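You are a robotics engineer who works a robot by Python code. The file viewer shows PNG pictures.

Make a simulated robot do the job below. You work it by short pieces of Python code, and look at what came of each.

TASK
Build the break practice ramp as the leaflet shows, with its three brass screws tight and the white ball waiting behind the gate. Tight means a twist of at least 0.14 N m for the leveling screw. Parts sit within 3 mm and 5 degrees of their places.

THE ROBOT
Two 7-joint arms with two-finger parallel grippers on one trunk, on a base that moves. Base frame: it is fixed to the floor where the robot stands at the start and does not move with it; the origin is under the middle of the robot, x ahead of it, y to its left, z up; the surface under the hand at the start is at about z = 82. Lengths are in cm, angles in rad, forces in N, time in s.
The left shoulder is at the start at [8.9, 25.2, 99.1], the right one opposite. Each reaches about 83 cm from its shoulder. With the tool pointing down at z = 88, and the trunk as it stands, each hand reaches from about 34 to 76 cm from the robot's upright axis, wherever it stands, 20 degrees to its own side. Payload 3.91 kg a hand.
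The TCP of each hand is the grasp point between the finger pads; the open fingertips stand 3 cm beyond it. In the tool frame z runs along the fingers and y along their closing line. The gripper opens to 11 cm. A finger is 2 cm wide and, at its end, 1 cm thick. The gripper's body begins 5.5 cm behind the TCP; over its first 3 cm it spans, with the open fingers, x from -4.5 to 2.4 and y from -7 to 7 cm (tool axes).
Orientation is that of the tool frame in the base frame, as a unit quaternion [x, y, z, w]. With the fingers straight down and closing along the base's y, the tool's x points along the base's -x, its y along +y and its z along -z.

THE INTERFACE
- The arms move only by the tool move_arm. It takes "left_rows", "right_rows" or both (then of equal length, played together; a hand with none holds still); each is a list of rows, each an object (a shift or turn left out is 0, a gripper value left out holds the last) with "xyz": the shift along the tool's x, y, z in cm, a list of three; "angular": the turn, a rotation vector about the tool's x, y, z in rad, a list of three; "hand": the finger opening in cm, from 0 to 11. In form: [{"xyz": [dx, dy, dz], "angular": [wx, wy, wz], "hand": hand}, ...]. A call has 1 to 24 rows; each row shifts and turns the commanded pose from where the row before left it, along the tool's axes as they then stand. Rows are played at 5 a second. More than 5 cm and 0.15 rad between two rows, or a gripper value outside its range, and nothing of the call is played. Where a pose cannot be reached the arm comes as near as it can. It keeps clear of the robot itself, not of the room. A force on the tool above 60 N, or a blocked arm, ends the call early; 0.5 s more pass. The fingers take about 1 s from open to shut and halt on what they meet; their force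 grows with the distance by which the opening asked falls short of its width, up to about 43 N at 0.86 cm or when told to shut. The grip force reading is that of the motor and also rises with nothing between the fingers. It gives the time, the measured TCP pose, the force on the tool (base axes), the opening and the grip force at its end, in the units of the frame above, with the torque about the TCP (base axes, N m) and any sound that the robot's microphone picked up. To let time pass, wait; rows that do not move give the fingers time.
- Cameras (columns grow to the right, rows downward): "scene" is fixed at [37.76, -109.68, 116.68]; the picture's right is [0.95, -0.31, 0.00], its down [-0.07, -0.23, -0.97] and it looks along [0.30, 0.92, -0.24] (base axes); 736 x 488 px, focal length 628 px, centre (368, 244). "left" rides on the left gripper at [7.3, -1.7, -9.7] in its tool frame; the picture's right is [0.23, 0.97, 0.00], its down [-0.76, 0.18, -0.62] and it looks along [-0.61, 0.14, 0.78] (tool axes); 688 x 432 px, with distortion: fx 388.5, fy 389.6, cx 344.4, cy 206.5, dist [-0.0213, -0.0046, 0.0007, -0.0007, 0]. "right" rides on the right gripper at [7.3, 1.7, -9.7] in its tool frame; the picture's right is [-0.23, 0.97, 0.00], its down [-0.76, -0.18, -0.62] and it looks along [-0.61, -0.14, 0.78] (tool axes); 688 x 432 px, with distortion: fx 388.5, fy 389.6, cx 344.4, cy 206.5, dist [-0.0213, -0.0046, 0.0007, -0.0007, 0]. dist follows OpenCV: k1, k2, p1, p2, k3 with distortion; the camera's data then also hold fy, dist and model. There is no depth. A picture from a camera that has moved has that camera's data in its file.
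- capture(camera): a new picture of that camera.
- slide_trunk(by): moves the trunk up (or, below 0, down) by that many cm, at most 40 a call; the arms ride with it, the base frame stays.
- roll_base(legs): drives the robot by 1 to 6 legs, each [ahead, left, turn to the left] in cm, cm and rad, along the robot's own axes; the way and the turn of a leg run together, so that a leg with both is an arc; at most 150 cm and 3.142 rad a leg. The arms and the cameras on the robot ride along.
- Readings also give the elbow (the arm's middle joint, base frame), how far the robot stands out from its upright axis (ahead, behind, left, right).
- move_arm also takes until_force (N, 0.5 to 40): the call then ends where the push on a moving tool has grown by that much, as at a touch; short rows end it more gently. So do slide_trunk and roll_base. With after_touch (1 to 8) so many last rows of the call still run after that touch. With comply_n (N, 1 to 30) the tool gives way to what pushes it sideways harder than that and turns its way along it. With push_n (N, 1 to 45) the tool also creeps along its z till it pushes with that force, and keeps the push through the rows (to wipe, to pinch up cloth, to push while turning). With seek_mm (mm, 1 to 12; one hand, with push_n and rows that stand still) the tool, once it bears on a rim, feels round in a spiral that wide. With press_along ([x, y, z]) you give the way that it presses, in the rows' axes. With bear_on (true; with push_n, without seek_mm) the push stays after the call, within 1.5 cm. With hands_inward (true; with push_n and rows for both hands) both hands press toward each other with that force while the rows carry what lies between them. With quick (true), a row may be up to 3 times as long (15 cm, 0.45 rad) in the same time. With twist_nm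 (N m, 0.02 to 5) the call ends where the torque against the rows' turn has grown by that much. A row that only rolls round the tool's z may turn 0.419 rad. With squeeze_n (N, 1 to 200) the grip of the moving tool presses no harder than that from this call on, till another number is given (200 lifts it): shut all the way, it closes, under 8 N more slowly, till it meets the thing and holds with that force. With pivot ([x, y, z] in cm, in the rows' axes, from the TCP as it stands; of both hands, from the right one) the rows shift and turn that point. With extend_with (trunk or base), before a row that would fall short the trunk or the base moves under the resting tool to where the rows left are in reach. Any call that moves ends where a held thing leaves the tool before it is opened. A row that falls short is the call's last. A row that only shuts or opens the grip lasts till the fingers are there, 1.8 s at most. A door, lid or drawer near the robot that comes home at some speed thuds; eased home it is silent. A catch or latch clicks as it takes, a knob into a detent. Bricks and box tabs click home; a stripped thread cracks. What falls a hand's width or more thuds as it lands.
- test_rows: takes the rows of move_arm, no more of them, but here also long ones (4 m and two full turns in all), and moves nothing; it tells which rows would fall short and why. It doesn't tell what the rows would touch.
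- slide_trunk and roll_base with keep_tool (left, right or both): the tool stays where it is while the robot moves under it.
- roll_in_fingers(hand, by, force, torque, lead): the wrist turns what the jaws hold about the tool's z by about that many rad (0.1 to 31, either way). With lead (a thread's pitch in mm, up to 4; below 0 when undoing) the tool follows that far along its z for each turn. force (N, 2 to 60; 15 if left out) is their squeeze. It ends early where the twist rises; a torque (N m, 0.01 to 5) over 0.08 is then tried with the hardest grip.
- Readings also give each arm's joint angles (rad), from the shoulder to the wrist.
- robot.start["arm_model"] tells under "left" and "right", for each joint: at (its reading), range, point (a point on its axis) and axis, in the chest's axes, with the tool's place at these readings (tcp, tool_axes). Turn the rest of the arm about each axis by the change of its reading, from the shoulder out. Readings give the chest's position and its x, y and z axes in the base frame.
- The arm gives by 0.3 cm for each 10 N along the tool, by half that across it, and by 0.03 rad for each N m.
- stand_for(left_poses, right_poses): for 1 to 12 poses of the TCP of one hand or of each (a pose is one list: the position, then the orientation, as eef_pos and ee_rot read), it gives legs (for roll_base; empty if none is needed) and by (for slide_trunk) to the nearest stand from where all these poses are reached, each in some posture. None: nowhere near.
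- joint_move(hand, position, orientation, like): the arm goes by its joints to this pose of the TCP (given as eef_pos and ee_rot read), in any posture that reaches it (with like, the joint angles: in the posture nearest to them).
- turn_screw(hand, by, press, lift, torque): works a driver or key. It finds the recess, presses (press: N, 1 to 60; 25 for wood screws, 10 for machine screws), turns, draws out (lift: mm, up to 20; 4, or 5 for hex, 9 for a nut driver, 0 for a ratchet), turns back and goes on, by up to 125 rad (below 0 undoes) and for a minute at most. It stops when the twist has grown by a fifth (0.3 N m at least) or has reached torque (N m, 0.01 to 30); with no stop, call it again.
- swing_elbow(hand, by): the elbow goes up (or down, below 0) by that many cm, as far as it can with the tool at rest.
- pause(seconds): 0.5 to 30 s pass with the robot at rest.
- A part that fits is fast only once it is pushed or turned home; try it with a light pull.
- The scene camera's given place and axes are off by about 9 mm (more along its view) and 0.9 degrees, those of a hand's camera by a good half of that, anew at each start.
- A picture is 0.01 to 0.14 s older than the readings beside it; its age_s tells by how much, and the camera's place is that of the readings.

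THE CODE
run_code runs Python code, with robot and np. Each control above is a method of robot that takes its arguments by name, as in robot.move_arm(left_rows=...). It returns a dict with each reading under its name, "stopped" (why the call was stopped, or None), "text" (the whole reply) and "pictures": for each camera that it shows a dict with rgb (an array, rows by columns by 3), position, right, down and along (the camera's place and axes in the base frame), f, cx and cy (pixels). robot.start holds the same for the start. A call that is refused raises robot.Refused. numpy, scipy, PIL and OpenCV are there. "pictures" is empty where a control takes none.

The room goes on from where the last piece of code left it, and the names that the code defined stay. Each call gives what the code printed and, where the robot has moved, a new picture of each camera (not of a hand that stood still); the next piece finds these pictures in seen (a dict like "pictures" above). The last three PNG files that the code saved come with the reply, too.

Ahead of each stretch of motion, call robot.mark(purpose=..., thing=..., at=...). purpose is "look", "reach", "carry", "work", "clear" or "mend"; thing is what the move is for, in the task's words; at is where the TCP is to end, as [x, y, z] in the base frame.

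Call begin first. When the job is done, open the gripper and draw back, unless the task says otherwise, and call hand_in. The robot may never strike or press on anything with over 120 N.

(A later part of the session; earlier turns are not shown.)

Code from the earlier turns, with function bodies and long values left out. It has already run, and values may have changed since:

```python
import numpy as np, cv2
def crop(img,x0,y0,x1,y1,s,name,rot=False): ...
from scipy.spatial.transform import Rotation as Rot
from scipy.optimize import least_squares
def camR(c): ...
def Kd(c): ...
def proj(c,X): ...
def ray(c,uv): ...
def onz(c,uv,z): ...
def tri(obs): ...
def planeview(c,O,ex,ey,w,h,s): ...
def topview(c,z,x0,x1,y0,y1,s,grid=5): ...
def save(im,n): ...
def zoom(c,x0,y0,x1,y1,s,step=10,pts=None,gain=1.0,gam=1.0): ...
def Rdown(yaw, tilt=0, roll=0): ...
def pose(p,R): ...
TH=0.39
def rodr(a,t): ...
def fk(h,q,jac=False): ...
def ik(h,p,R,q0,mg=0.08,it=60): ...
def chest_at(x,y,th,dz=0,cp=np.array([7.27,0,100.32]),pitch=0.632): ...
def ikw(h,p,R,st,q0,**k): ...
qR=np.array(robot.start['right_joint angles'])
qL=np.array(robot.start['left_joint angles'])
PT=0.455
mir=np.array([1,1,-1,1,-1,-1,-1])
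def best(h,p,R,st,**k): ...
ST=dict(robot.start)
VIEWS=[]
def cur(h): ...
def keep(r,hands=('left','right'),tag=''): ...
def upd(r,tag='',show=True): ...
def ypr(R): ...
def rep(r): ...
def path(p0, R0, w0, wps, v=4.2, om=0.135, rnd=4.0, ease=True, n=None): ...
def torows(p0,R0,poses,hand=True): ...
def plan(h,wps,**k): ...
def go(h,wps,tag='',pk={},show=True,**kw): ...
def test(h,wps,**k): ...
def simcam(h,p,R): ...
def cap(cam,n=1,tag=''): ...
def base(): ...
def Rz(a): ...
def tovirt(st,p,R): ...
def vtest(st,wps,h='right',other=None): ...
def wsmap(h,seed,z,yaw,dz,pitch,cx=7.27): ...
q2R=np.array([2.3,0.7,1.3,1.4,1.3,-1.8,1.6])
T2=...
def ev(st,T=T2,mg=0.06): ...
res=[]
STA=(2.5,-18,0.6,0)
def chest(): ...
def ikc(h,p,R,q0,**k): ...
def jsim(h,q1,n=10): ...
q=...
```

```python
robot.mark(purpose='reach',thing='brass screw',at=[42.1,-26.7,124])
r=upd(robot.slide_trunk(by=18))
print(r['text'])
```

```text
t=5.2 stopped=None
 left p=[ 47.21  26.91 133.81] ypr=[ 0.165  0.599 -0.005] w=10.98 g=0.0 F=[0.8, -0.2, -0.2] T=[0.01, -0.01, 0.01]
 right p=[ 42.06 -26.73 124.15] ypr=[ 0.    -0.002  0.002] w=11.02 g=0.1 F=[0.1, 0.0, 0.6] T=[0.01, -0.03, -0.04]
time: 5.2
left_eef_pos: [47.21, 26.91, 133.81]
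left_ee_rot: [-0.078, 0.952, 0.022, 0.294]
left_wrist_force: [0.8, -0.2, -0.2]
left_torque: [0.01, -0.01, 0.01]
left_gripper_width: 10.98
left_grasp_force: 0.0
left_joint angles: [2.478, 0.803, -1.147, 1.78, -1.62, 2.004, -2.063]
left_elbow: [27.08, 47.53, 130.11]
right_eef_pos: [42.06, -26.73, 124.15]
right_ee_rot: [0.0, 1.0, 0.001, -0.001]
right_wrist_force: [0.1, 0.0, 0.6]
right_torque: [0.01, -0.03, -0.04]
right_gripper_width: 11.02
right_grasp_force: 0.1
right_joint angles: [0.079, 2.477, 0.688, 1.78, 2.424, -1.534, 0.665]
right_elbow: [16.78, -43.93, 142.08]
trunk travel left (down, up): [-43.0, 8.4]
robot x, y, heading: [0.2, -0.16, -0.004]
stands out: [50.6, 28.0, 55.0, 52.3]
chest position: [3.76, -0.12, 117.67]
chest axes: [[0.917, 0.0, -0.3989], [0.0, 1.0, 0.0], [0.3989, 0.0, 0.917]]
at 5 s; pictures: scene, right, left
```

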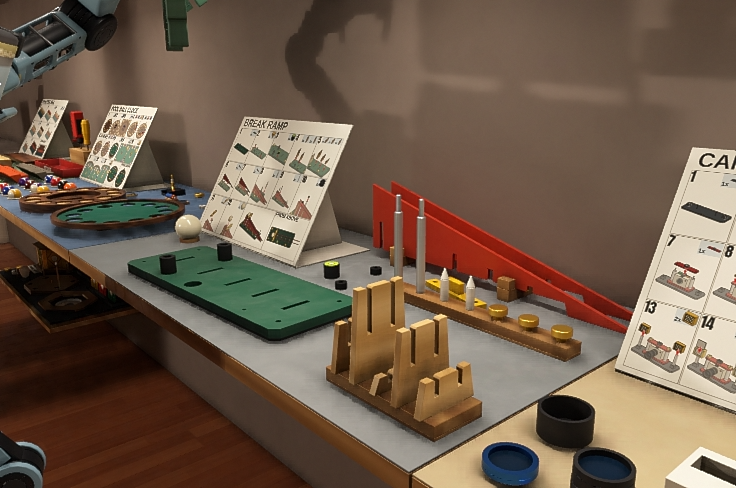

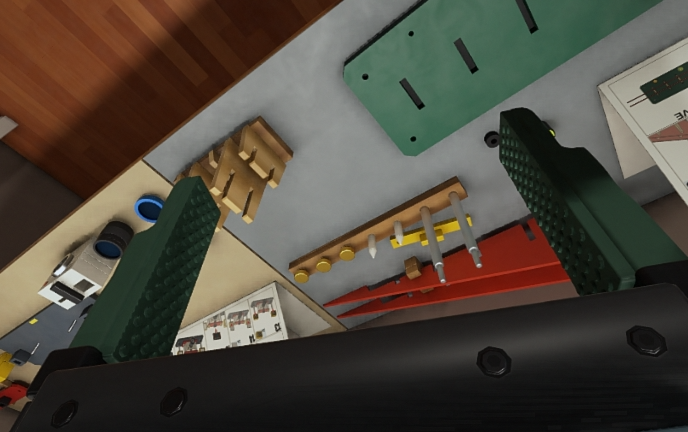

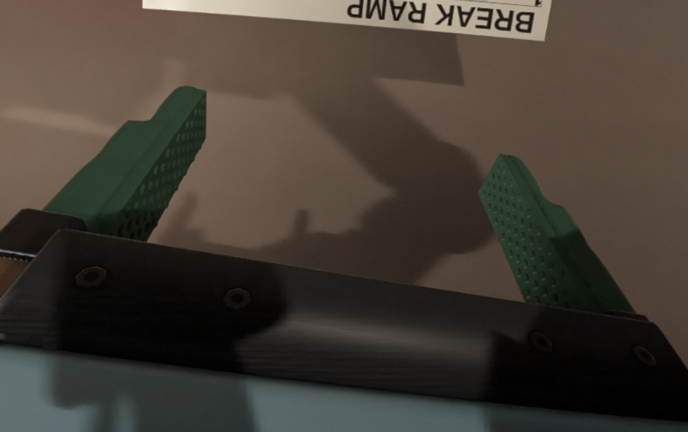

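```python
ACT=['right']
R1=cap('right',3,'raised'); S1=cap('scene',4,'raised')
def chest_at(x,y,th,dz=0,cp=np.array([3.6,0,117.67]),pitch=0.41):
    Q=Rz(th); return np.array([x,y,dz])+Q@cp, Q@Rot.from_euler('y',pitch).as_matrix()
q2R=np.array([1.7,0.8,-1.0,1.4,1.3,-1.6,0.6])
res=[]
for th in (0.45,0.6,0.75):
  for d in(-2,2,6,10):
    for u in(6,12,18,24):
        st=(d*.923+u*.384,d*.384-u*.923,th,0); b=ev(st); res.append((len(b),th,d,u,np.round(st[:2],1),b))
res.sort(key=lambda r:r[0])
for r_ in res[:16]:print(r_)
save(zoom(R1,140,90,580,350,3,20),'a.png')
```

```text
(2, 0.45, 6, 12, array([10.1, -8.8]), ['h3:1', 'rail:2'])
(2, 0.45, 10, 12, array([13.8, -7.2]), ['h3:4', 'pinN:3'])
(2, 0.6, -2, 18, array([  5.1, -17.4]), ['rail:5', 'railup:3'])
(2, 0.6, 6, 6, array([ 7.8, -3.2]), ['h3:3', 'pock:1'])
(2, 0.6, 6, 12, array([10.1, -8.8]), ['h3:4', 'pinN:2'])
(2, 0.6, 6, 18, array([ 12.4, -14.3]), ['h3:4', 'pinN:3'])
(2, 0.75, -2, 24, array([  7.4, -22.9]), ['rail:2', 'railup:0'])
(2, 0.75, 2, 12, array([  6.5, -10.3]), ['h3:3', 'pinN:1'])
(2, 0.75, 2, 18, array([  8.8, -15.8]), ['h3:3', 'pinN:3'])
(3, 0.45, 2, 12, array([  6.5, -10.3]), ['scrC:1', 'rail:5', 'railup:3'])
(3, 0.45, 2, 18, array([  8.8, -15.8]), ['h2:2', 'rail:5', 'railup:3'])
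(3, 0.45, 10, 6, array([11.5, -1.7]), ['h3:4', 'pock:0', 'pinN:1'])
(3, 0.45, 10, 18, array([ 16.1, -12.8]), ['h2:0', 'h3:4', 'pinN:3'])
(3, 0.6, -2, 12, array([  2.8, -11.8]), ['scrC:3', 'rail:5', 'railup:4'])
(3, 0.6, -2, 24, array([  7.4, -22.9]), ['h2:3', 'rail:5', 'railup:3'])
(3, 0.6, 2, 12, array([  6.5, -10.3]), ['h3:1', 'rail:2', 'railup:0'])
at 5 s; pictures: a.png
```

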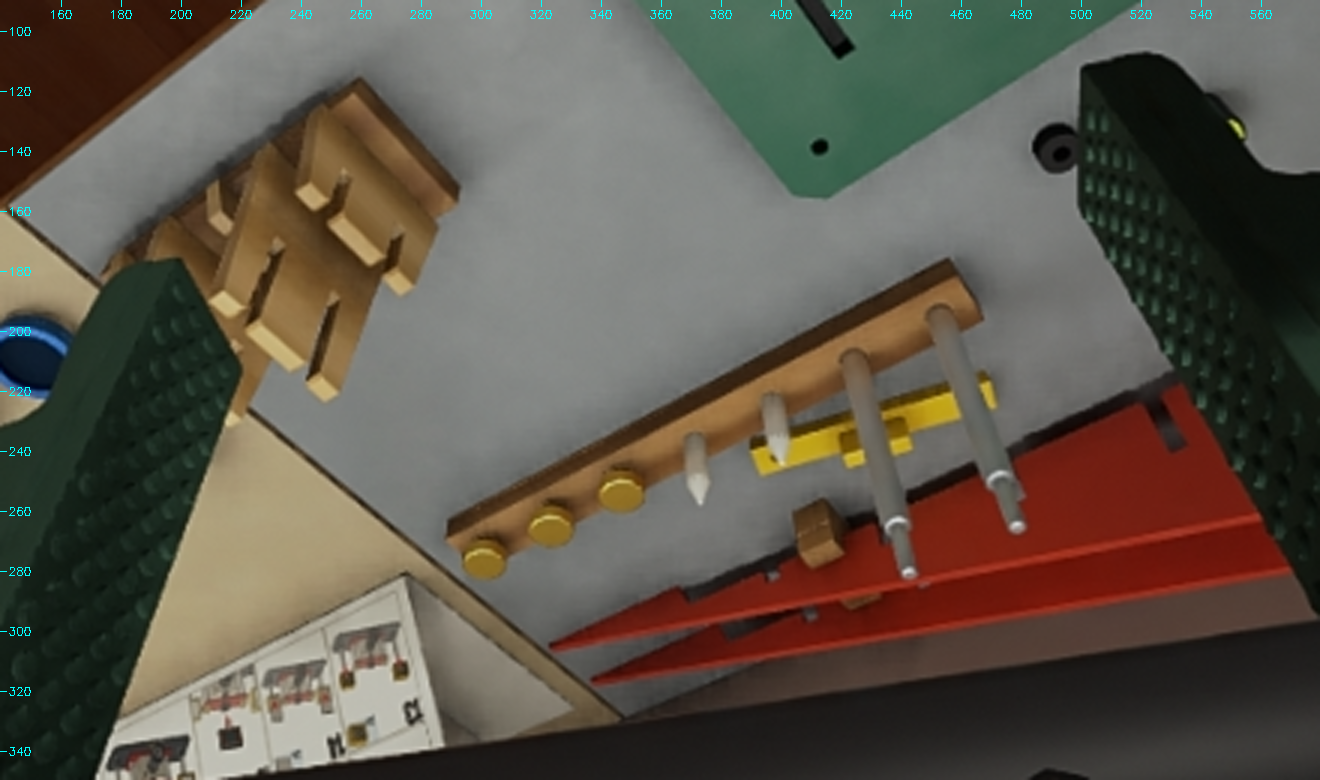

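```python
MNOM={'right':(np.array([7.3,1.7,-9.7]),Rot.from_matrix(np.array([[-0.227,0.974,0],[-0.7605,-0.1775,-0.6245],[-0.6085,-0.1415,0.781]]).T).as_matrix()),
      'left':(np.array([7.3,-1.7,-9.7]),Rot.from_matrix(np.array([[0.227,0.974,0],[-0.7605,0.1775,-0.6245],[-0.6085,0.1415,0.781]]).T).as_matrix())}
CAL={'right':np.zeros(6),'left':np.zeros(6),'scene':np.zeros(6)}
DV={}
rv=lambda v:Rot.from_rotvec(v).as_matrix()
def toolpose(c,dv=None):
    dv=DV.get(c['id'],np.zeros(6)) if dv is None else dv
    return c['tp']+dv[:3], rv(dv[3:])@c['tR']
def C(c,cal=None,dv=None,tool=False):
    if isinstance(c,int): c=VIEWS[c]
    cal=(cal or CAL)[c['cam']]; o=dict(c)
    if c['cam']=='scene':
        v0=VIEWS[0]; o['position']=v0['position']+cal[:3]; M=rv(cal[3:])@Rot.from_matrix(camR(v0)).as_matrix()
    else:
        t,M=MNOM[c['cam']]; t=t+cal[:3]; M=rv(cal[3:])@M
        tp,tR=(np.zeros(3),np.eye(3)) if tool else toolpose(c,dv)
        o['position']=tp+tR@t; M=tR@M
    o['right'],o['down'],o['along']=M.T
    return o
OBS=[];PTS={};EXTRA=[]
def ob(c,**k):
    i=c if isinstance(c,int) else c['id']
    for n,uv in k.items():
        OBS[:]=[o for o in OBS if not(o[0]==i and o[1]==n)]
        OBS.append((i,n,np.array(uv[:2],float),uv[2] if len(uv)>2 else 0.6))
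def blob(c,uv,r=8,dark=True,ch=1):
    im=c['rgb'][...,ch].astype(float); x,y=int(round(uv[0])),int(round(uv[1]))
    x0,y0=max(0,x-r),max(0,y-r)
    w=im[y0:y+r+1,x0:x+r+1]; bg=np.median(np.r_[w[0],w[-1],w[:,0],w[:,-1]])
    d=(bg-w) if dark else (w-bg); top=np.percentile(d[d>d.max()*.5],50)
    a=np.clip((d/top-0.25)/0.5,0,1)
    from scipy import ndimage
    lab,n=ndimage.label(a>0); l=lab[y-y0,x-x0] or lab.ravel()[np.argmax(d)]
    a=a*(lab==l); yy,xx=np.mgrid[:a.shape[0],:a.shape[1]]
    return np.array([(a*xx).sum()/a.sum()+x0,(a*yy).sum()/a.sum()+y0])
from scipy.sparse import lil_matrix
def BA(show=True,sp=0.05,sr=0.0012):
    names=sorted({o[1] for o in OBS if len({p[0] for p in OBS if p[1]==o[1]})>1 or o[1] in PTS})
    obs=[o for o in OBS if o[1] in names]
    for n in names:
        if n not in PTS: PTS[n]=tri([(C(o[0]),o[2]) for o in obs if o[1]==n])[0]
    vids=sorted({o[0] for o in obs if VIEWS[o[0]]['cam']!='scene'}); allv=sorted({o[0] for o in obs})
    cams=['right','left','scene']
    x0=np.r_[np.concatenate([CAL[k] for k in cams]),np.concatenate([DV.get(v,np.zeros(6)) for v in vids]),np.concatenate([PTS[n] for n in names])]
    nv=len(vids);ix={n:i for i,n in enumerate(names)}
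    byv={v:[o for o in obs if o[0]==v] for v in allv}
    byv={v:([ix[o[1]] for o in os_],np.array([o[2] for o in os_]),np.array([o[3] for o in os_])[:,None]) for v,os_ in byv.items()}
    Xi=x0[18+6*nv:].copy()
    def un(x): return {k:x[6*i:6*i+6] for i,k in enumerate(cams)},{v:x[18+6*i:24+6*i] for i,v in enumerate(vids)},x[18+6*nv:].reshape(-1,3)
    def f(x):
        cal,dv,X=un(x);r=[]
        for v,(ii,uv,s) in byv.items(): r.append(((np.nan_to_num(proj(C(v,cal,dv.get(v)),X[ii]))-uv)/s).ravel())
        r.append(x[:18]/np.array(([.3]*3+[.006]*3)*2+[.7]*3+[.012]*3))
        r.append(x[18:18+6*nv]/np.tile([sp]*3+[sr]*3,nv))
        r.append((X.ravel()-Xi)/20)
        D=dict(zip(names,X))
        for e in EXTRA: r.append(np.ravel(e(D,cal)))
        return np.concatenate(r)
    s=least_squares(f,x0,loss='soft_l1',f_scale=2,x_scale='jac',max_nfev=25)
    cal,dv,X=un(s.x);CAL.update(cal);DV.update(dv);PTS.update(zip(names,X))
    sd=np.sqrt(np.diag(np.linalg.inv(s.jac.T@s.jac)))
    if show:
        for i,k in enumerate(cams):print(k,CAL[k][:3],CAL[k][3:]*1000,'sd',sd[6*i:6*i+3],sd[6*i+3:6*i+6]*1000)
        for n in names:
            if show is True or n in show: print('%-8s'%n,PTS[n],'sd',sd[18+6*nv+3*ix[n]:][:3],' '.join('%d:%.1f'%(o[0],np.linalg.norm(proj(C(o[0]),PTS[n])-o[2])) for o in obs if o[1]==n))
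        print('cost',s.cost,'n',len(obs))
S0=S1; R0=VIEWS[1]; L0=VIEWS[2]
ob(S0,pinN=blob(S0,(278,321),5),pinF=blob(S0,(339,301),5),h3=blob(S0,(244,309),4),h1=blob(S0,(144,261),3),h2=blob(S0,(198,249),3),s5=(295,304.5,1),s4=(265,292.3,1),s3=(237.5,281.3,1),s2=(210,270.3,1),lev=(331.2,263),col1=(340.5,281),pocket=(192.4,283.3),
   lfBR=(295.3,267.3,1),postA=(398.3,194.8),postB=(420.9,199.2),pinAt=(444.5,267.8),pinBt=(470.3,275.3),scrA=(497.8,307.8),scrB=(528,317.3),scrC=(561.6,328),railtipN=(626.5,333,2),strip1=(565,361,1))
ob(R0,pinN=blob(R0,(375,147)),pinF=blob(R0,(437,220)),h3=blob(R0,(441,92)),s5=(438,167.5,1),s3=(607,65,1))
ob(R1,pinN=blob(R1,(365,77),6),pinF=blob(R1,(413,139),6),h3=blob(R1,(411,33),6),postA=(478.7,265),postB=(442.6,280.3),pinAt=(400,245,1),pinBt=(373,257.5,1),scrA=(346.7,254.3),scrB=(323.3,266),scrC=(301.3,277),col1=(493.5,140.7),railtipN=(323,305.5,2),lfBR=(598,87,1.5))
ob(L0,lev=(139,114,1),col1=(84,97,1),lfBR=(215,79,1))
OBS[:]=[o for o in OBS if o[1] not in('railtipN','strip1')]
BA()
save(zoom(R1,330,0,600,160,5,20),'a.png');save(zoom(S0,380,175,600,365,6),'b.png');save(zoom(L0,0,50,240,230,5,20),'c.png')
```

```text
right [0.312 0.13  0.317] [-2.26  -1.907 -0.638] sd [0.298 0.272 0.32 ] [3.96  4.214 4.964]
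left [-0.123 -0.116 -0.358] [ 5.112 -5.123  0.991] sd [0.279 0.288 0.345] [6.101 5.999 5.57 ]
scene [ 1.027 -0.075 -0.13 ] [ -3.558  12.592 -10.665] sd [0.618 0.58  0.579] [5.918 7.882 6.188]
col1     [66.85  -9.552 83.076] sd [0.397 0.328 0.462] 7:0.4 6:0.5 2:0.6
h3       [ 48.894 -19.766  83.894] sd [0.328 0.289 0.432] 7:0.4 1:0.4 6:0.3
lev      [66.889 -3.064 84.564] sd [0.416 0.333 0.481] 7:0.6 2:1.1
lfBR     [61.882  4.474 82.429] sd [0.403 0.332 0.548] 7:1.0 6:1.7 2:0.6
pinAt    [ 78.877 -25.894  88.871] sd [0.426 0.366 0.429] 7:0.2 6:0.5
pinBt    [ 80.803 -30.631  88.829] sd [0.431 0.373 0.425] 7:0.0 6:0.1
pinF     [ 63.243 -21.25   83.886] sd [0.371 0.305 0.415] 7:0.1 1:0.2 6:0.2
pinN     [ 52.848 -26.205  83.864] sd [0.334 0.293 0.407] 7:0.1 1:0.2 6:0.2
postA    [ 75.039 -16.149  98.845] sd [0.408 0.323 0.406] 7:0.1 6:0.0
postB    [ 76.952 -20.976  98.834] sd [0.408 0.326 0.399] 7:0.2 6:0.2
s3       [49.581 -6.252 83.998] sd [0.367 0.371 0.522] 7:0.4 1:0.2
s5       [ 56.487 -20.623  83.901] sd [0.366 0.307 0.438] 7:0.0 1:0.0
scrA     [ 82.759 -35.483  85.179] sd [0.44  0.366 0.434] 7:0.0 6:0.0
scrB     [ 84.669 -40.271  85.221] sd [0.449 0.378 0.434] 7:0.0 6:0.0
scrC     [ 86.67  -45.049  85.193] sd [0.461 0.392 0.436] 7:0.1 6:0.2
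cost 9.574172933001275 n 35
at 5 s; pictures: a.png, b.png, c.png
```

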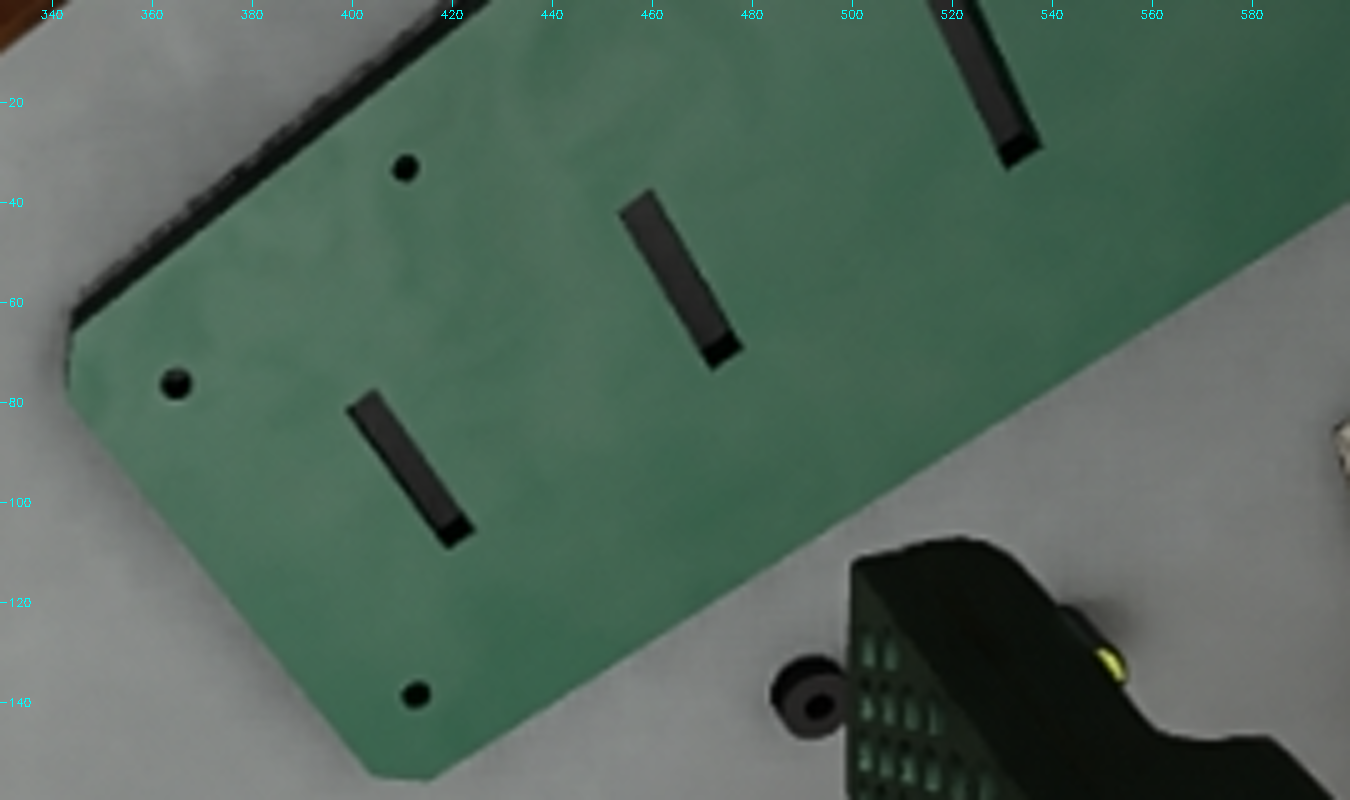

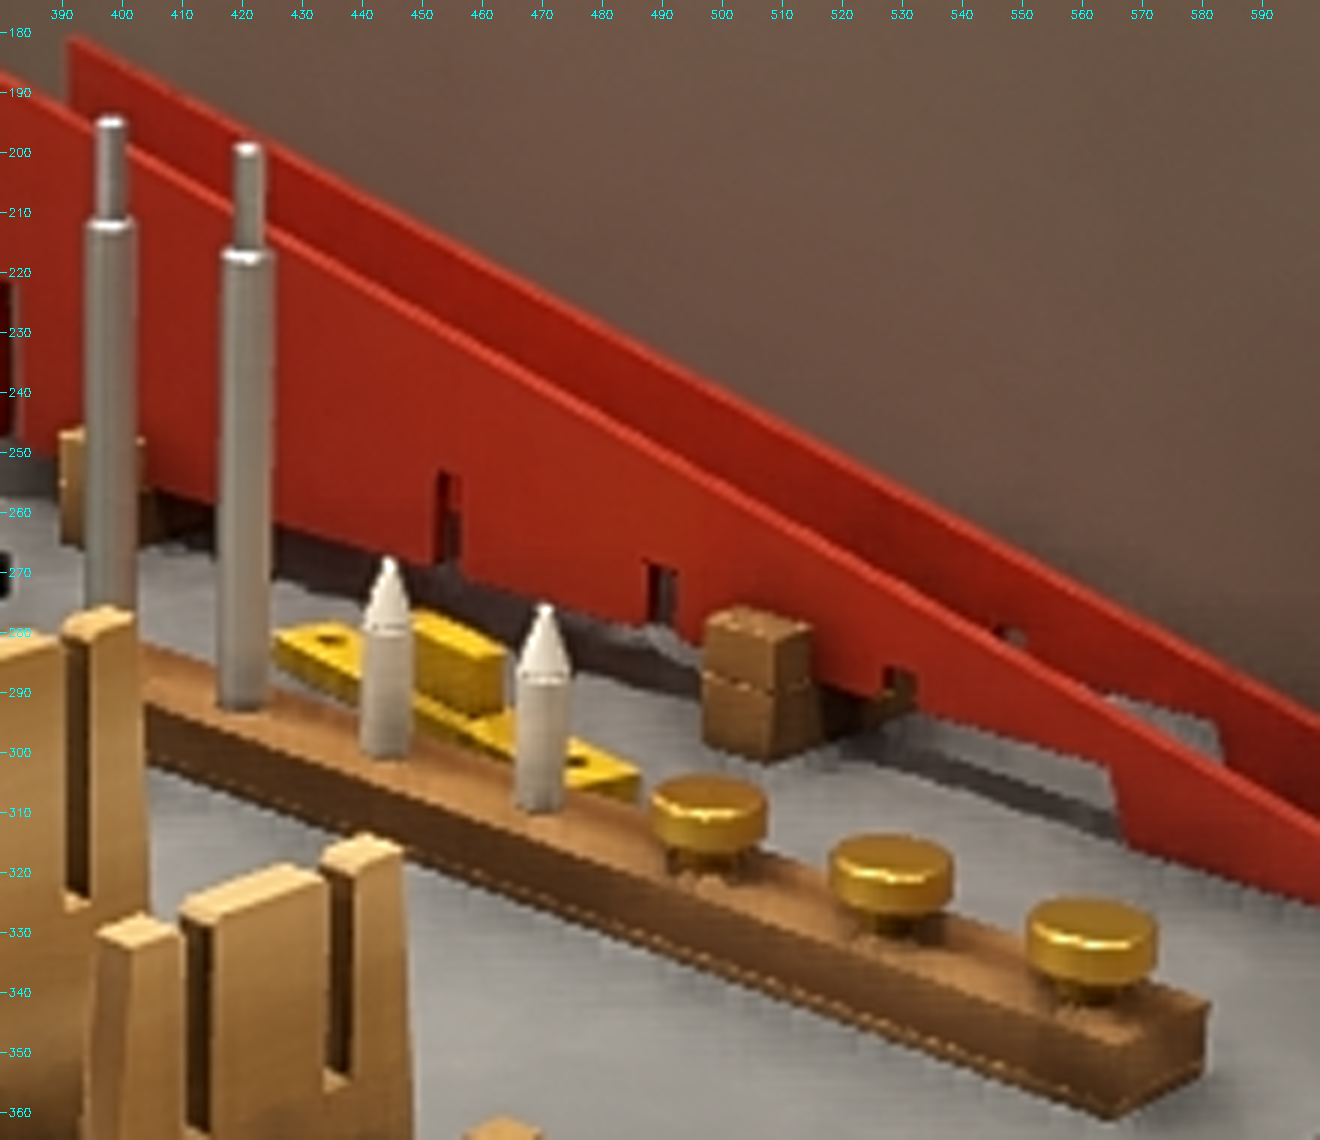

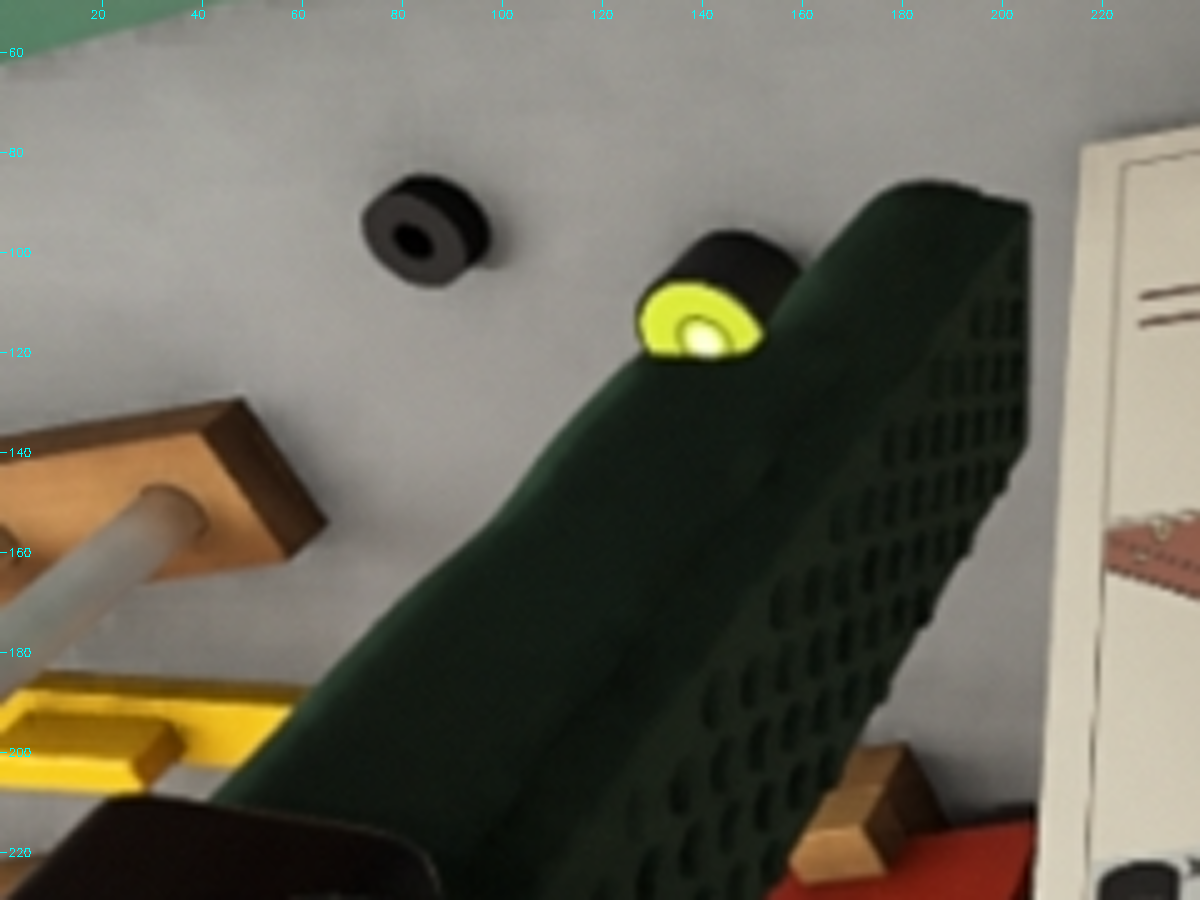

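```python
ob(L0,lev=(139.5,115.5,1),col1=(82,97.5,0.6)); ob(R1,s5=(411.7,93.4),s4=(465.8,55.3))
T2.update(scrA=([82.8,-35.5,87.3],None),scrC=([86.7,-45,87.3],None),h1=([33.5,15,88],None),h2=([44,21,88],None),h3=([48.9,-19.8,88],None))
for st in [(6,-16.5,0.6,0),(6.5,-17,0.62,0),(7,-18,0.65,0),(6,-15,0.58,0)]: print(st,ev(st))
STA=(6,-16.5,0.6,0)
def drive(st,**k):
    b=base(); d=Rz(-b[2])@[st[0]-b[0],st[1]-b[1],0]; a=st[2]-b[2]
    if abs(a)>1e-3:   # arc: body-frame velocities constant
        M=np.array([[np.sin(a),-(1-np.cos(a))],[1-np.cos(a),np.sin(a)]])/a; d=np.linalg.solve(M,d[:2])
    r=upd(robot.roll_base(legs=[[float(d[0]),float(d[1]),float(a)]],**k)); print('base',base()); return r
robot.mark(purpose='reach',thing='brass screw',at=[55.8,-14.8,124])
r=drive(STA); print(r['text'])
R2=cap('right',3,'stand')
```

```text
(6, -16.5, 0.6, 0) ['rail:4', 'railup:2']
(6.5, -17, 0.62, 0) ['rail:3', 'railup:2']
(7, -18, 0.65, 0) ['rail:3', 'railup:1']
(6, -15, 0.58, 0) ['rail:4', 'railup:2']
t=7.7 stopped=None
 right p=[ 55.6  -14.54 124.28] ypr=[ 0.603 -0.     0.   ] w=11.02 g=0.1 F=[0.0, 0.9, 0.0] T=[0.02, -0.03, -0.01]
base [  5.75  -16.19    0.603]
time: 7.7
left_eef_pos: [29.26, 32.68, 134.14]
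left_ee_rot: [-0.357, 0.886, 0.11, 0.276]
left_wrist_force: [-0.1, 1.3, -1.4]
left_torque: [0.02, 0.01, -0.03]
left_gripper_width: 10.98
left_grasp_force: 0.1
left_joint angles: [2.482, 0.803, -1.145, 1.78, -1.62, 2.005, -2.065]
left_elbow: [1.29, 38.01, 129.91]
right_eef_pos: [55.6, -14.54, 124.28]
right_ee_rot: [-0.297, 0.955, 0.0, 0.0]
right_wrist_force: [0.0, 0.9, 0.0]
right_torque: [0.02, -0.03, -0.01]
right_gripper_width: 11.02
right_grasp_force: 0.1
right_joint angles: [0.08, 2.477, 0.689, 1.777, 2.424, -1.536, 0.665]
right_elbow: [44.63, -43.07, 142.28]
trunk travel left (down, up): [-43.0, 8.5]
robot x, y, heading: [5.75, -16.19, 0.603]
stands out: [50.5, 28.0, 54.9, 52.4]
chest position: [8.91, -14.07, 117.73]
chest axes: [[0.7555, 0.5199, -0.3986], [-0.5667, 0.8239, 0.0003], [0.3286, 0.2257, 0.9171]]
at 8 s; pictures: scene, right, left
```

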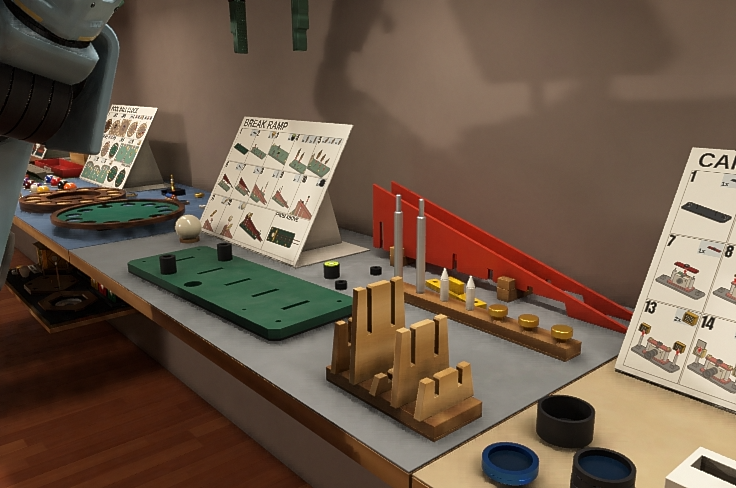

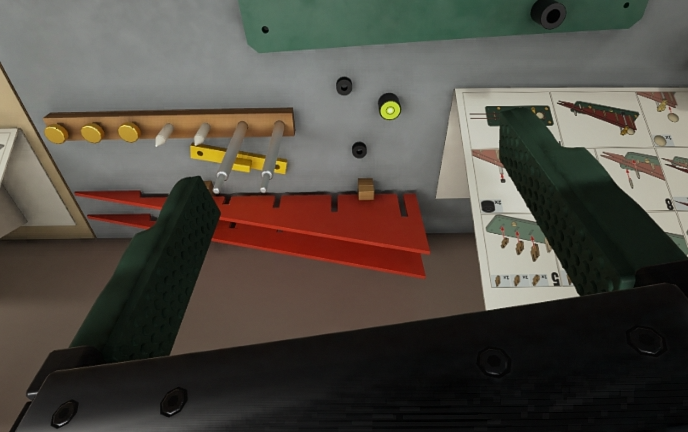

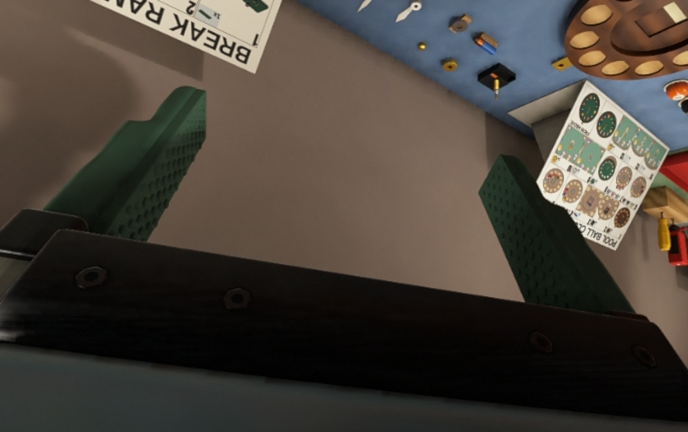

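```python
c=C(R2)
names=list(PTS); pp=proj(c,[PTS[n] for n in names]); print(dict(zip(names,pp.round(1).tolist())))
save(zoom(c,30,70,310,240,5,20,pts=pp),'a.png');save(zoom(c,230,0,480,230,5,20,pts=pp),'b.png');save(zoom(c,440,0,688,140,5,20,pts=pp),'c.png')
p=np.array([76,-38,107.]);R=Rdown(0.2)
q,e=ikc('right',p,R,q2R);print(q,e);jsim('right',q)
```

```text
{'col1': [346.8, 87.4], 'h3': [318.4, -104.5], 'lev': [391.3, 109.0], 'lfBR': [455.4, 89.4], 'pinAt': [197.3, 143.6], 'pinBt': [158.9, 144.0], 'pinF': [267.8, 28.9], 'pinN': [246.9, -88.1], 'postA': [265.2, 188.3], 'postB': [218.5, 188.5], 's3': [432.9, -40.3], 's5': [288.7, -28.6], 'scrA': [131.4, 131.4], 'scrB': [94.9, 132.0], 'scrC': [59.2, 133.0]}
[ 1.696  1.315 -0.923  1.431  1.441 -1.927  0.472] 0.002810079370875958
0.0 [ 55.715 -14.42  124.28 ] z [ 0.001  0.    -1.   ] elbow [ 44.602 -43.2   142.062] wrist [ 55.694 -14.428 143.275]
0.1 [ 60.295 -21.481 126.628] z [ 0.088  0.042 -0.995] elbow [ 42.892 -48.414 140.836] wrist [ 58.617 -22.279 145.532]
0.2 [ 63.527 -28.807 127.429] z [ 0.143  0.072 -0.987] elbow [ 41.496 -52.997 138.501] wrist [ 60.807 -30.182 146.178]
0.3 [ 65.746 -35.56  126.493] z [ 0.167  0.098 -0.981] elbow [ 40.618 -56.731 135.28 ] wrist [ 62.581 -37.419 145.13 ]
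0.4 [ 67.347 -41.023 124.   ] z [ 0.163  0.122 -0.979] elbow [ 40.402 -59.449 131.473] wrist [ 64.253 -43.333 142.598]
0.5 [ 68.677 -44.71  120.416] z [ 0.138  0.143 -0.98 ] elbow [ 40.921 -61.05  127.432] wrist [ 66.061 -47.421 139.034]
0.6 [ 69.98  -46.421 116.37 ] z [ 0.098  0.156 -0.983] elbow [ 42.164 -61.502 123.53 ] wrist [ 68.108 -49.385 135.039]
0.7 [ 71.375 -46.238 112.515] z [ 0.054  0.154 -0.987] elbow [ 44.039 -60.852 120.127] wrist [ 70.346 -49.169 131.254]
0.8 [ 72.879 -44.469 109.416] z [ 0.015  0.13  -0.991] elbow [ 46.379 -59.212 117.534] wrist [ 72.59  -46.942 128.248]
0.9 [ 74.445 -41.559 107.492] z [-0.007  0.079 -0.997] elbow [ 48.959 -56.753 115.99 ] wrist [ 74.569 -43.059 126.428]
1.0 [ 75.998 -38.    106.999] z [ 0.  0. -1.] elbow [ 51.518 -53.685 115.639] wrist [ 75.994 -38.    125.994]
at 8 s; pictures: a.png, b.png, c.png
```

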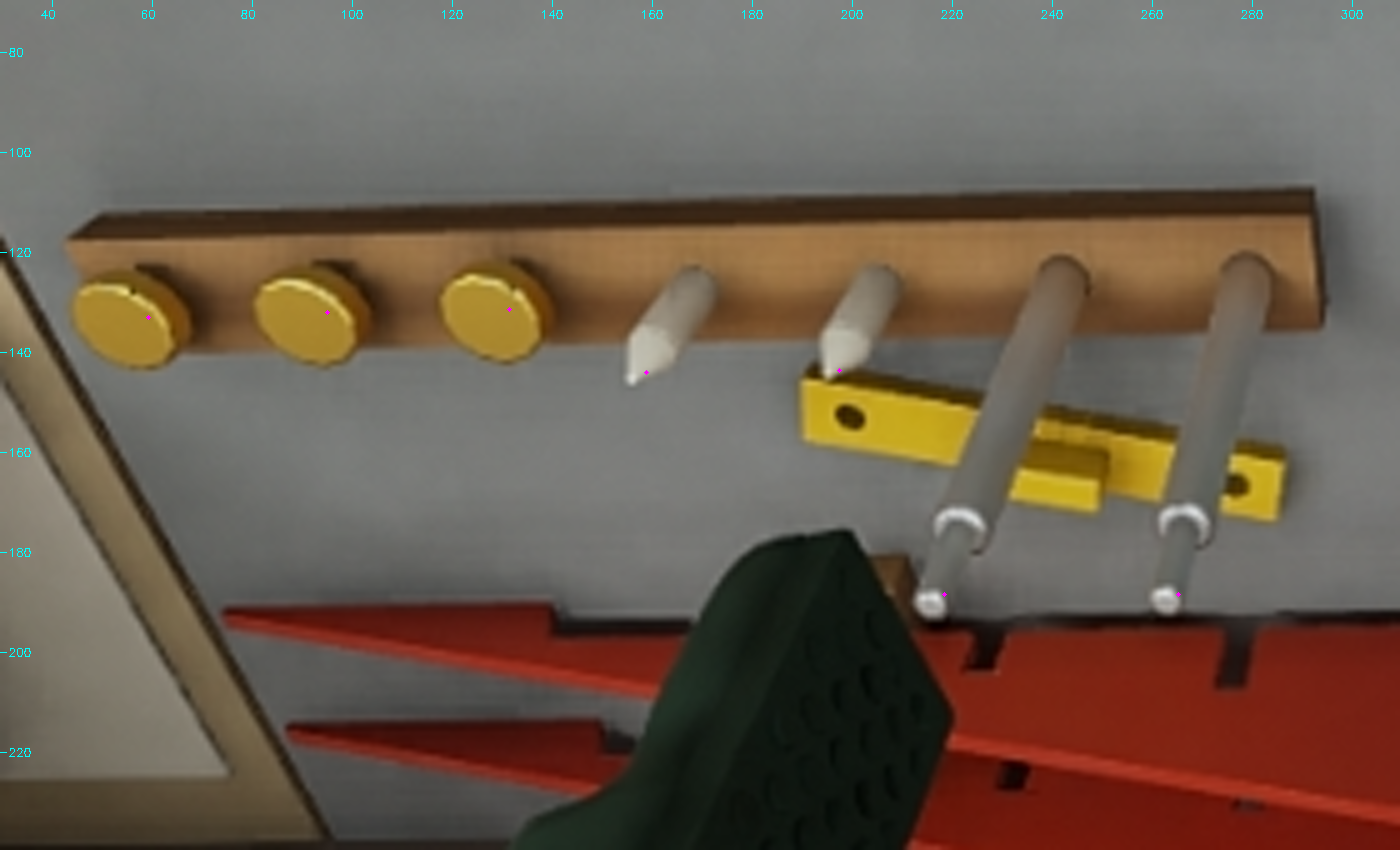

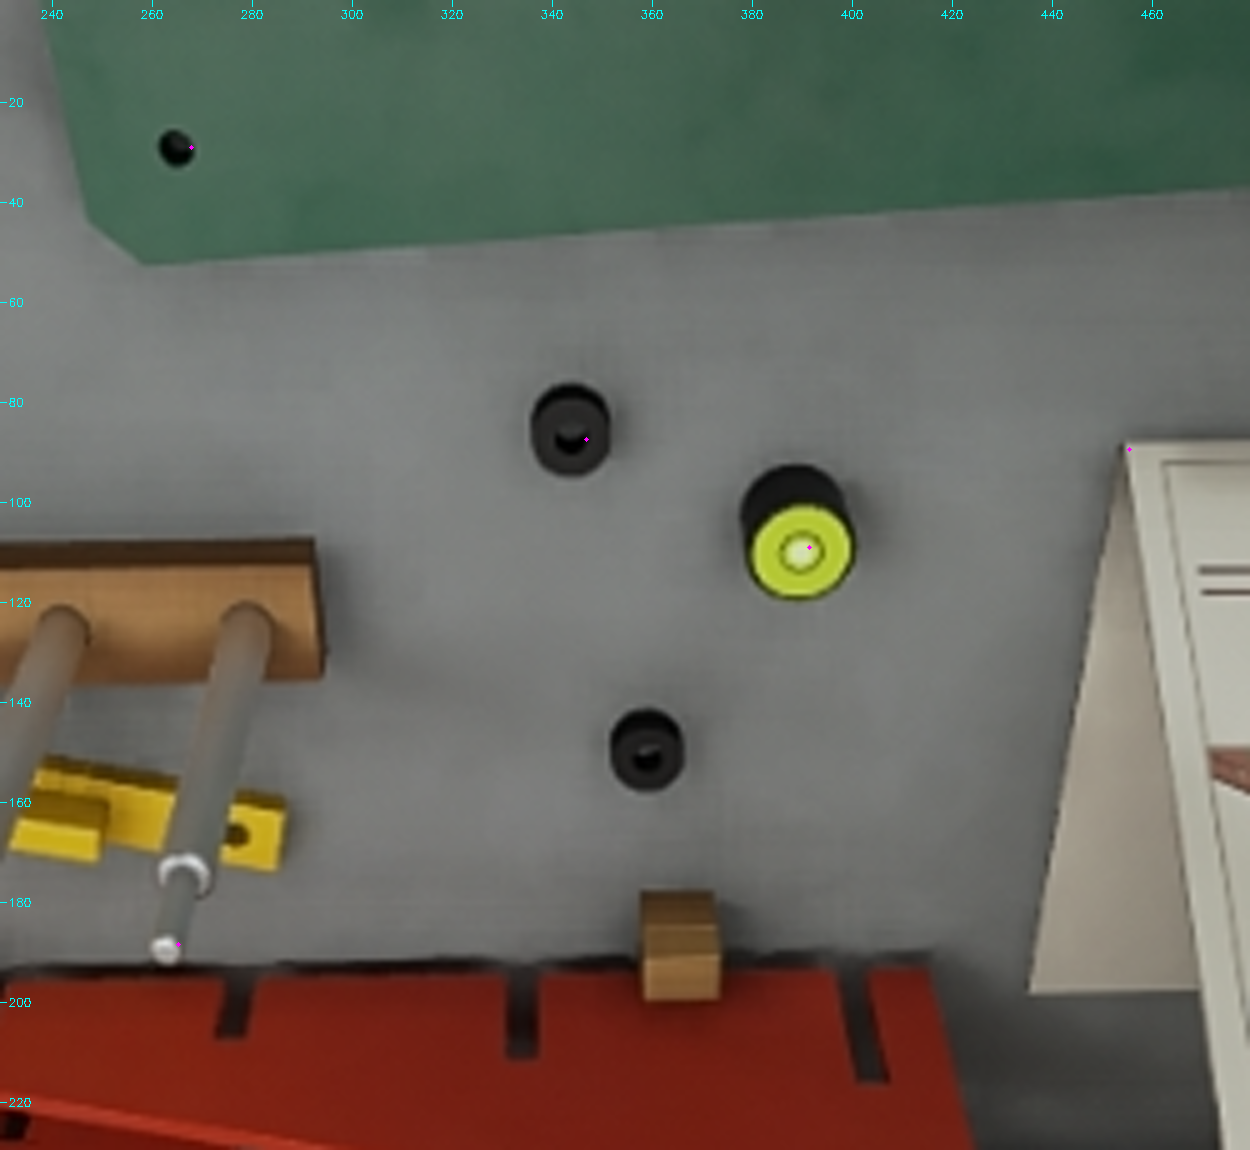

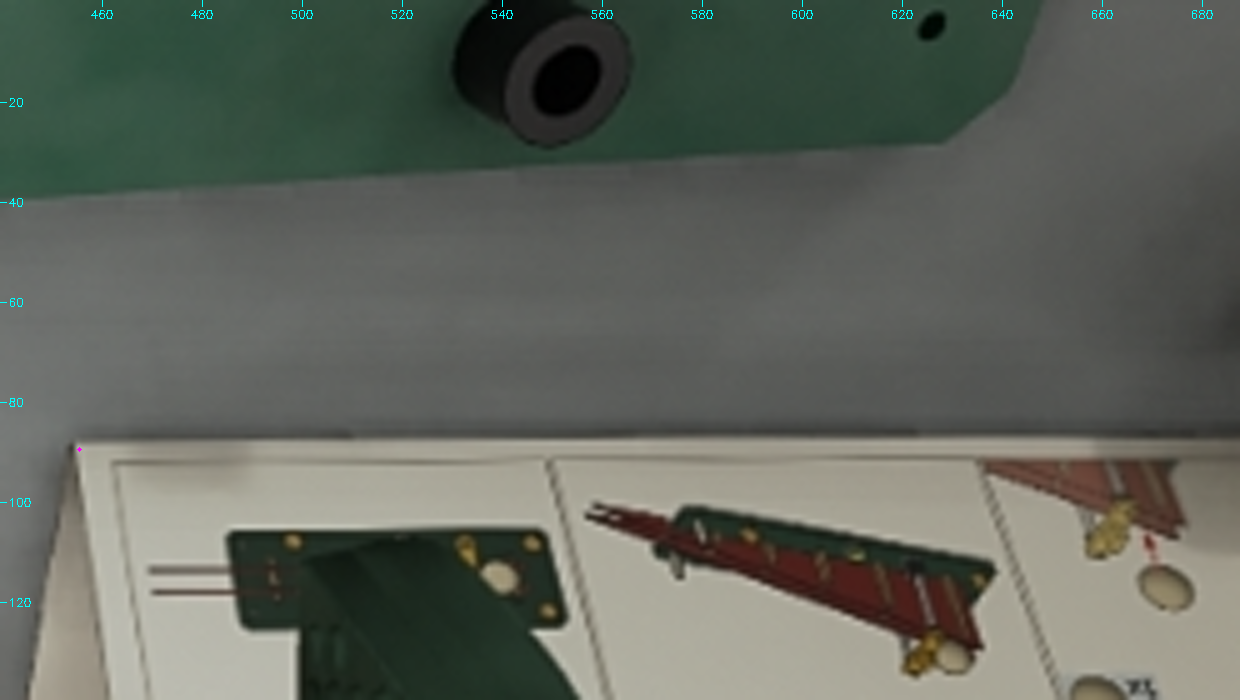

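```python
ob(R2,scrA=(127.8,133),scrB=(90.8,133.7),scrC=(54.8,134.7),pinBt=(155.8,145.5,1),pinAt=(195,144.5,1),postB=(215.7,190.2),postA=(262.7,189.6),pinF=blob(R2,(265,29),6),col1=(343.8,87.3),col2=(359,150.8),lev=(390,109.8),lfBR=(455,88,1),h2=blob(R2,(626,4),6),sockF=(553,15.4),gateR=(199.6,152.8),gateL=(276.6,166.4))
ob(S0,col2=(375.5,267),sockF=(224,244),gateL=(434.7,281),gateR=(475.5,301.5))
BA()
p=np.array([75,-37,107.]);R=Rdown(0.15)
q,e=ikc('right',p,R,q2R,mg=0.15);print(q,e)
robot.mark(purpose='reach',thing='brass screw',at=[82.8,-35.5,87.3])
r=upd(robot.joint_move(hand='right',position=list(map(float,p)),orientation=pose(p,R)[3:],like=list(map(float,q))))
print(ST['right_joint angles'],ST['right_elbow'])
```

```text
right [0.251 0.05  0.439] [-5.211 -9.217  1.324] sd [0.19  0.211 0.341] [3.416 3.526 4.429]
left [-0.249 -0.013 -0.4  ] [ 3.476 -8.152 -0.353] sd [0.278 0.254 0.35 ] [5.24  6.216 5.23 ]
scene [ 1.187 -0.26   0.119] [ -6.148   9.519 -11.77 ] sd [0.529 0.549 0.527] [4.873 6.433 4.905]
col1     [67.308 -9.594 83.081] sd [0.28  0.214 0.442] 7:0.3 6:0.1 2:0.2 8:0.3
col2     [75.628 -3.973 83.204] sd [0.333 0.257 0.484] 8:0.4 7:0.5
gateL    [ 82.859 -14.731  82.973] sd [0.36  0.281 0.466] 8:0.1 7:0.2
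gateR    [ 84.714 -26.22   82.867] sd [0.368 0.304 0.445] 8:0.1 7:0.1
h2       [45.261 17.503 84.091] sd [0.226 0.279 0.54 ] 7:0.6 8:0.3
h3       [ 49.283 -19.76   83.825] sd [0.217 0.188 0.427] 7:0.4 1:0.3 6:0.1
lev      [67.418 -2.875 84.497] sd [0.284 0.211 0.461] 7:0.4 2:1.0 8:0.1
lfBR     [62.24   4.633 82.342] sd [0.278 0.212 0.527] 7:1.2 6:1.7 2:0.5 8:1.1
pinAt    [ 79.329 -25.934  88.93 ] sd [0.333 0.287 0.416] 7:0.1 6:0.7 8:0.3
pinBt    [ 81.26  -30.707  88.922] sd [0.344 0.303 0.412] 7:0.1 6:0.1 8:0.1
pinF     [ 63.68  -21.274  83.885] sd [0.268 0.221 0.411] 7:0.1 1:0.2 6:0.2 8:0.0
pinN     [ 53.231 -26.221  83.818] sd [0.238 0.218 0.408] 7:0.0 1:0.1 6:0.2
postA    [ 75.456 -16.204  98.929] sd [0.299 0.24  0.402] 7:0.2 6:0.1 8:0.1
postB    [ 77.375 -21.045  98.934] sd [0.308 0.254 0.396] 7:0.4 6:0.1 8:0.2
s3       [50.01  -6.172 83.904] sd [0.243 0.231 0.495] 7:0.3 1:0.1
s4       [ 53.496 -13.306  83.835] sd [0.238 0.201 0.459] 7:0.3 6:0.1
s5       [ 56.912 -20.607  83.854] sd [0.255 0.211 0.432] 7:0.1 1:0.3 6:0.1
scrA     [ 83.239 -35.59   85.29 ] sd [0.36  0.317 0.418] 7:0.1 6:0.2 8:0.3
scrB     [ 85.136 -40.406  85.355] sd [0.375 0.336 0.417] 7:0.1 6:0.3 8:0.3
scrC     [ 87.128 -45.196  85.337] sd [0.391 0.357 0.417] 7:0.1 6:0.4 8:0.2
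sockF    [49.502  8.572 86.945] sd [0.217 0.222 0.495] 8:0.1 7:0.2
cost 13.97186179579066 n 59
[ 1.926  1.354 -1.228  1.487  1.533 -1.857  0.579] 0.023183272831977415
t=12.1 stopped=None
 right p=[ 75.   -37.06 107.06] ypr=[ 0.148 -0.    -0.002] w=11.02 g=0.1 F=[0.4, 0.9, 0.4] T=[0.0, 0.0, 0.0]
[1.841, 1.342, -1.122, 1.482, 1.506, -1.88, 0.579] [51.15, -54.27, 117.01]
at 12 s; pictures: scene, right
```

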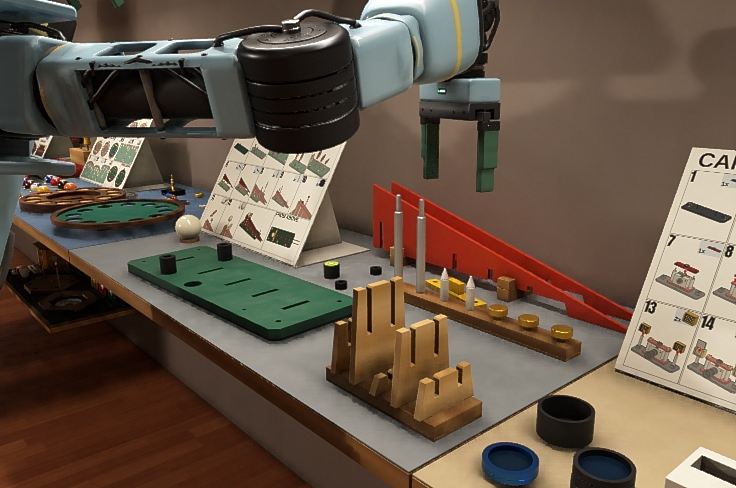

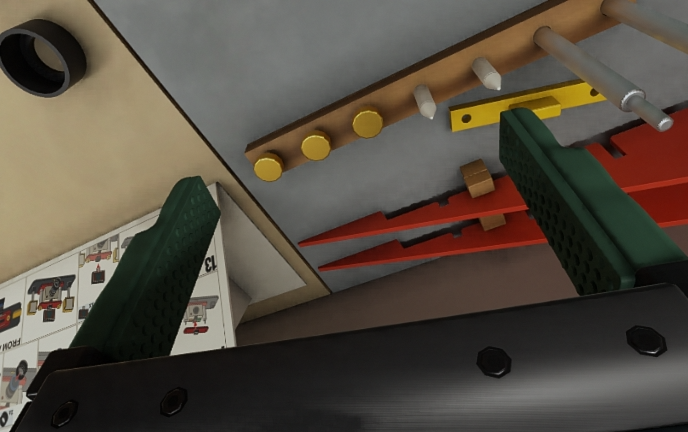

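```python
R3=cap('right',4,'overscrews'); S2=cap('scene',4)
c=C(R3); pp=proj(c,[PTS[n] for n in PTS]); print({n:p for n,p in zip(PTS,pp.round(1).tolist()) if 0<p[0]<688 and 0<p[1]<432})
ct=C(R3,tool=True); ft=[[x,y,3] for x in(-1,1) for y in(-5.51,5.51)]; print(proj(ct,ft))
save(zoom(c,150,90,410,280,5,20,pts=np.r_[pp,proj(ct,ft)],gam=0.7),'a.png');save(zoom(c,410,60,688,270,5,20,pts=np.r_[pp,proj(ct,ft)],gam=0.7),'b.png')
fw=[R3['tp']+R3['tR']@f for f in ft]
save(zoom(S2,405,70,515,205,8,pts=proj(C(S2),fw),gam=.7),'c.png')
```

```text
{'pinAt': [498.2, 88.2], 'pinBt': [431.5, 117.1], 'postB': [664.1, 123.0], 'scrA': [366.9, 123.3], 'scrB': [315.2, 146.5], 'scrC': [267.9, 168.5], 'gateL': [595.5, 90.8], 'gateR': [465.6, 118.1]}
[[216.437 207.468]
 [494.169 153.12 ]
 [193.627 167.283]
 [494.542 103.299]]
at 12 s; pictures: a.png, b.png, c.png
```

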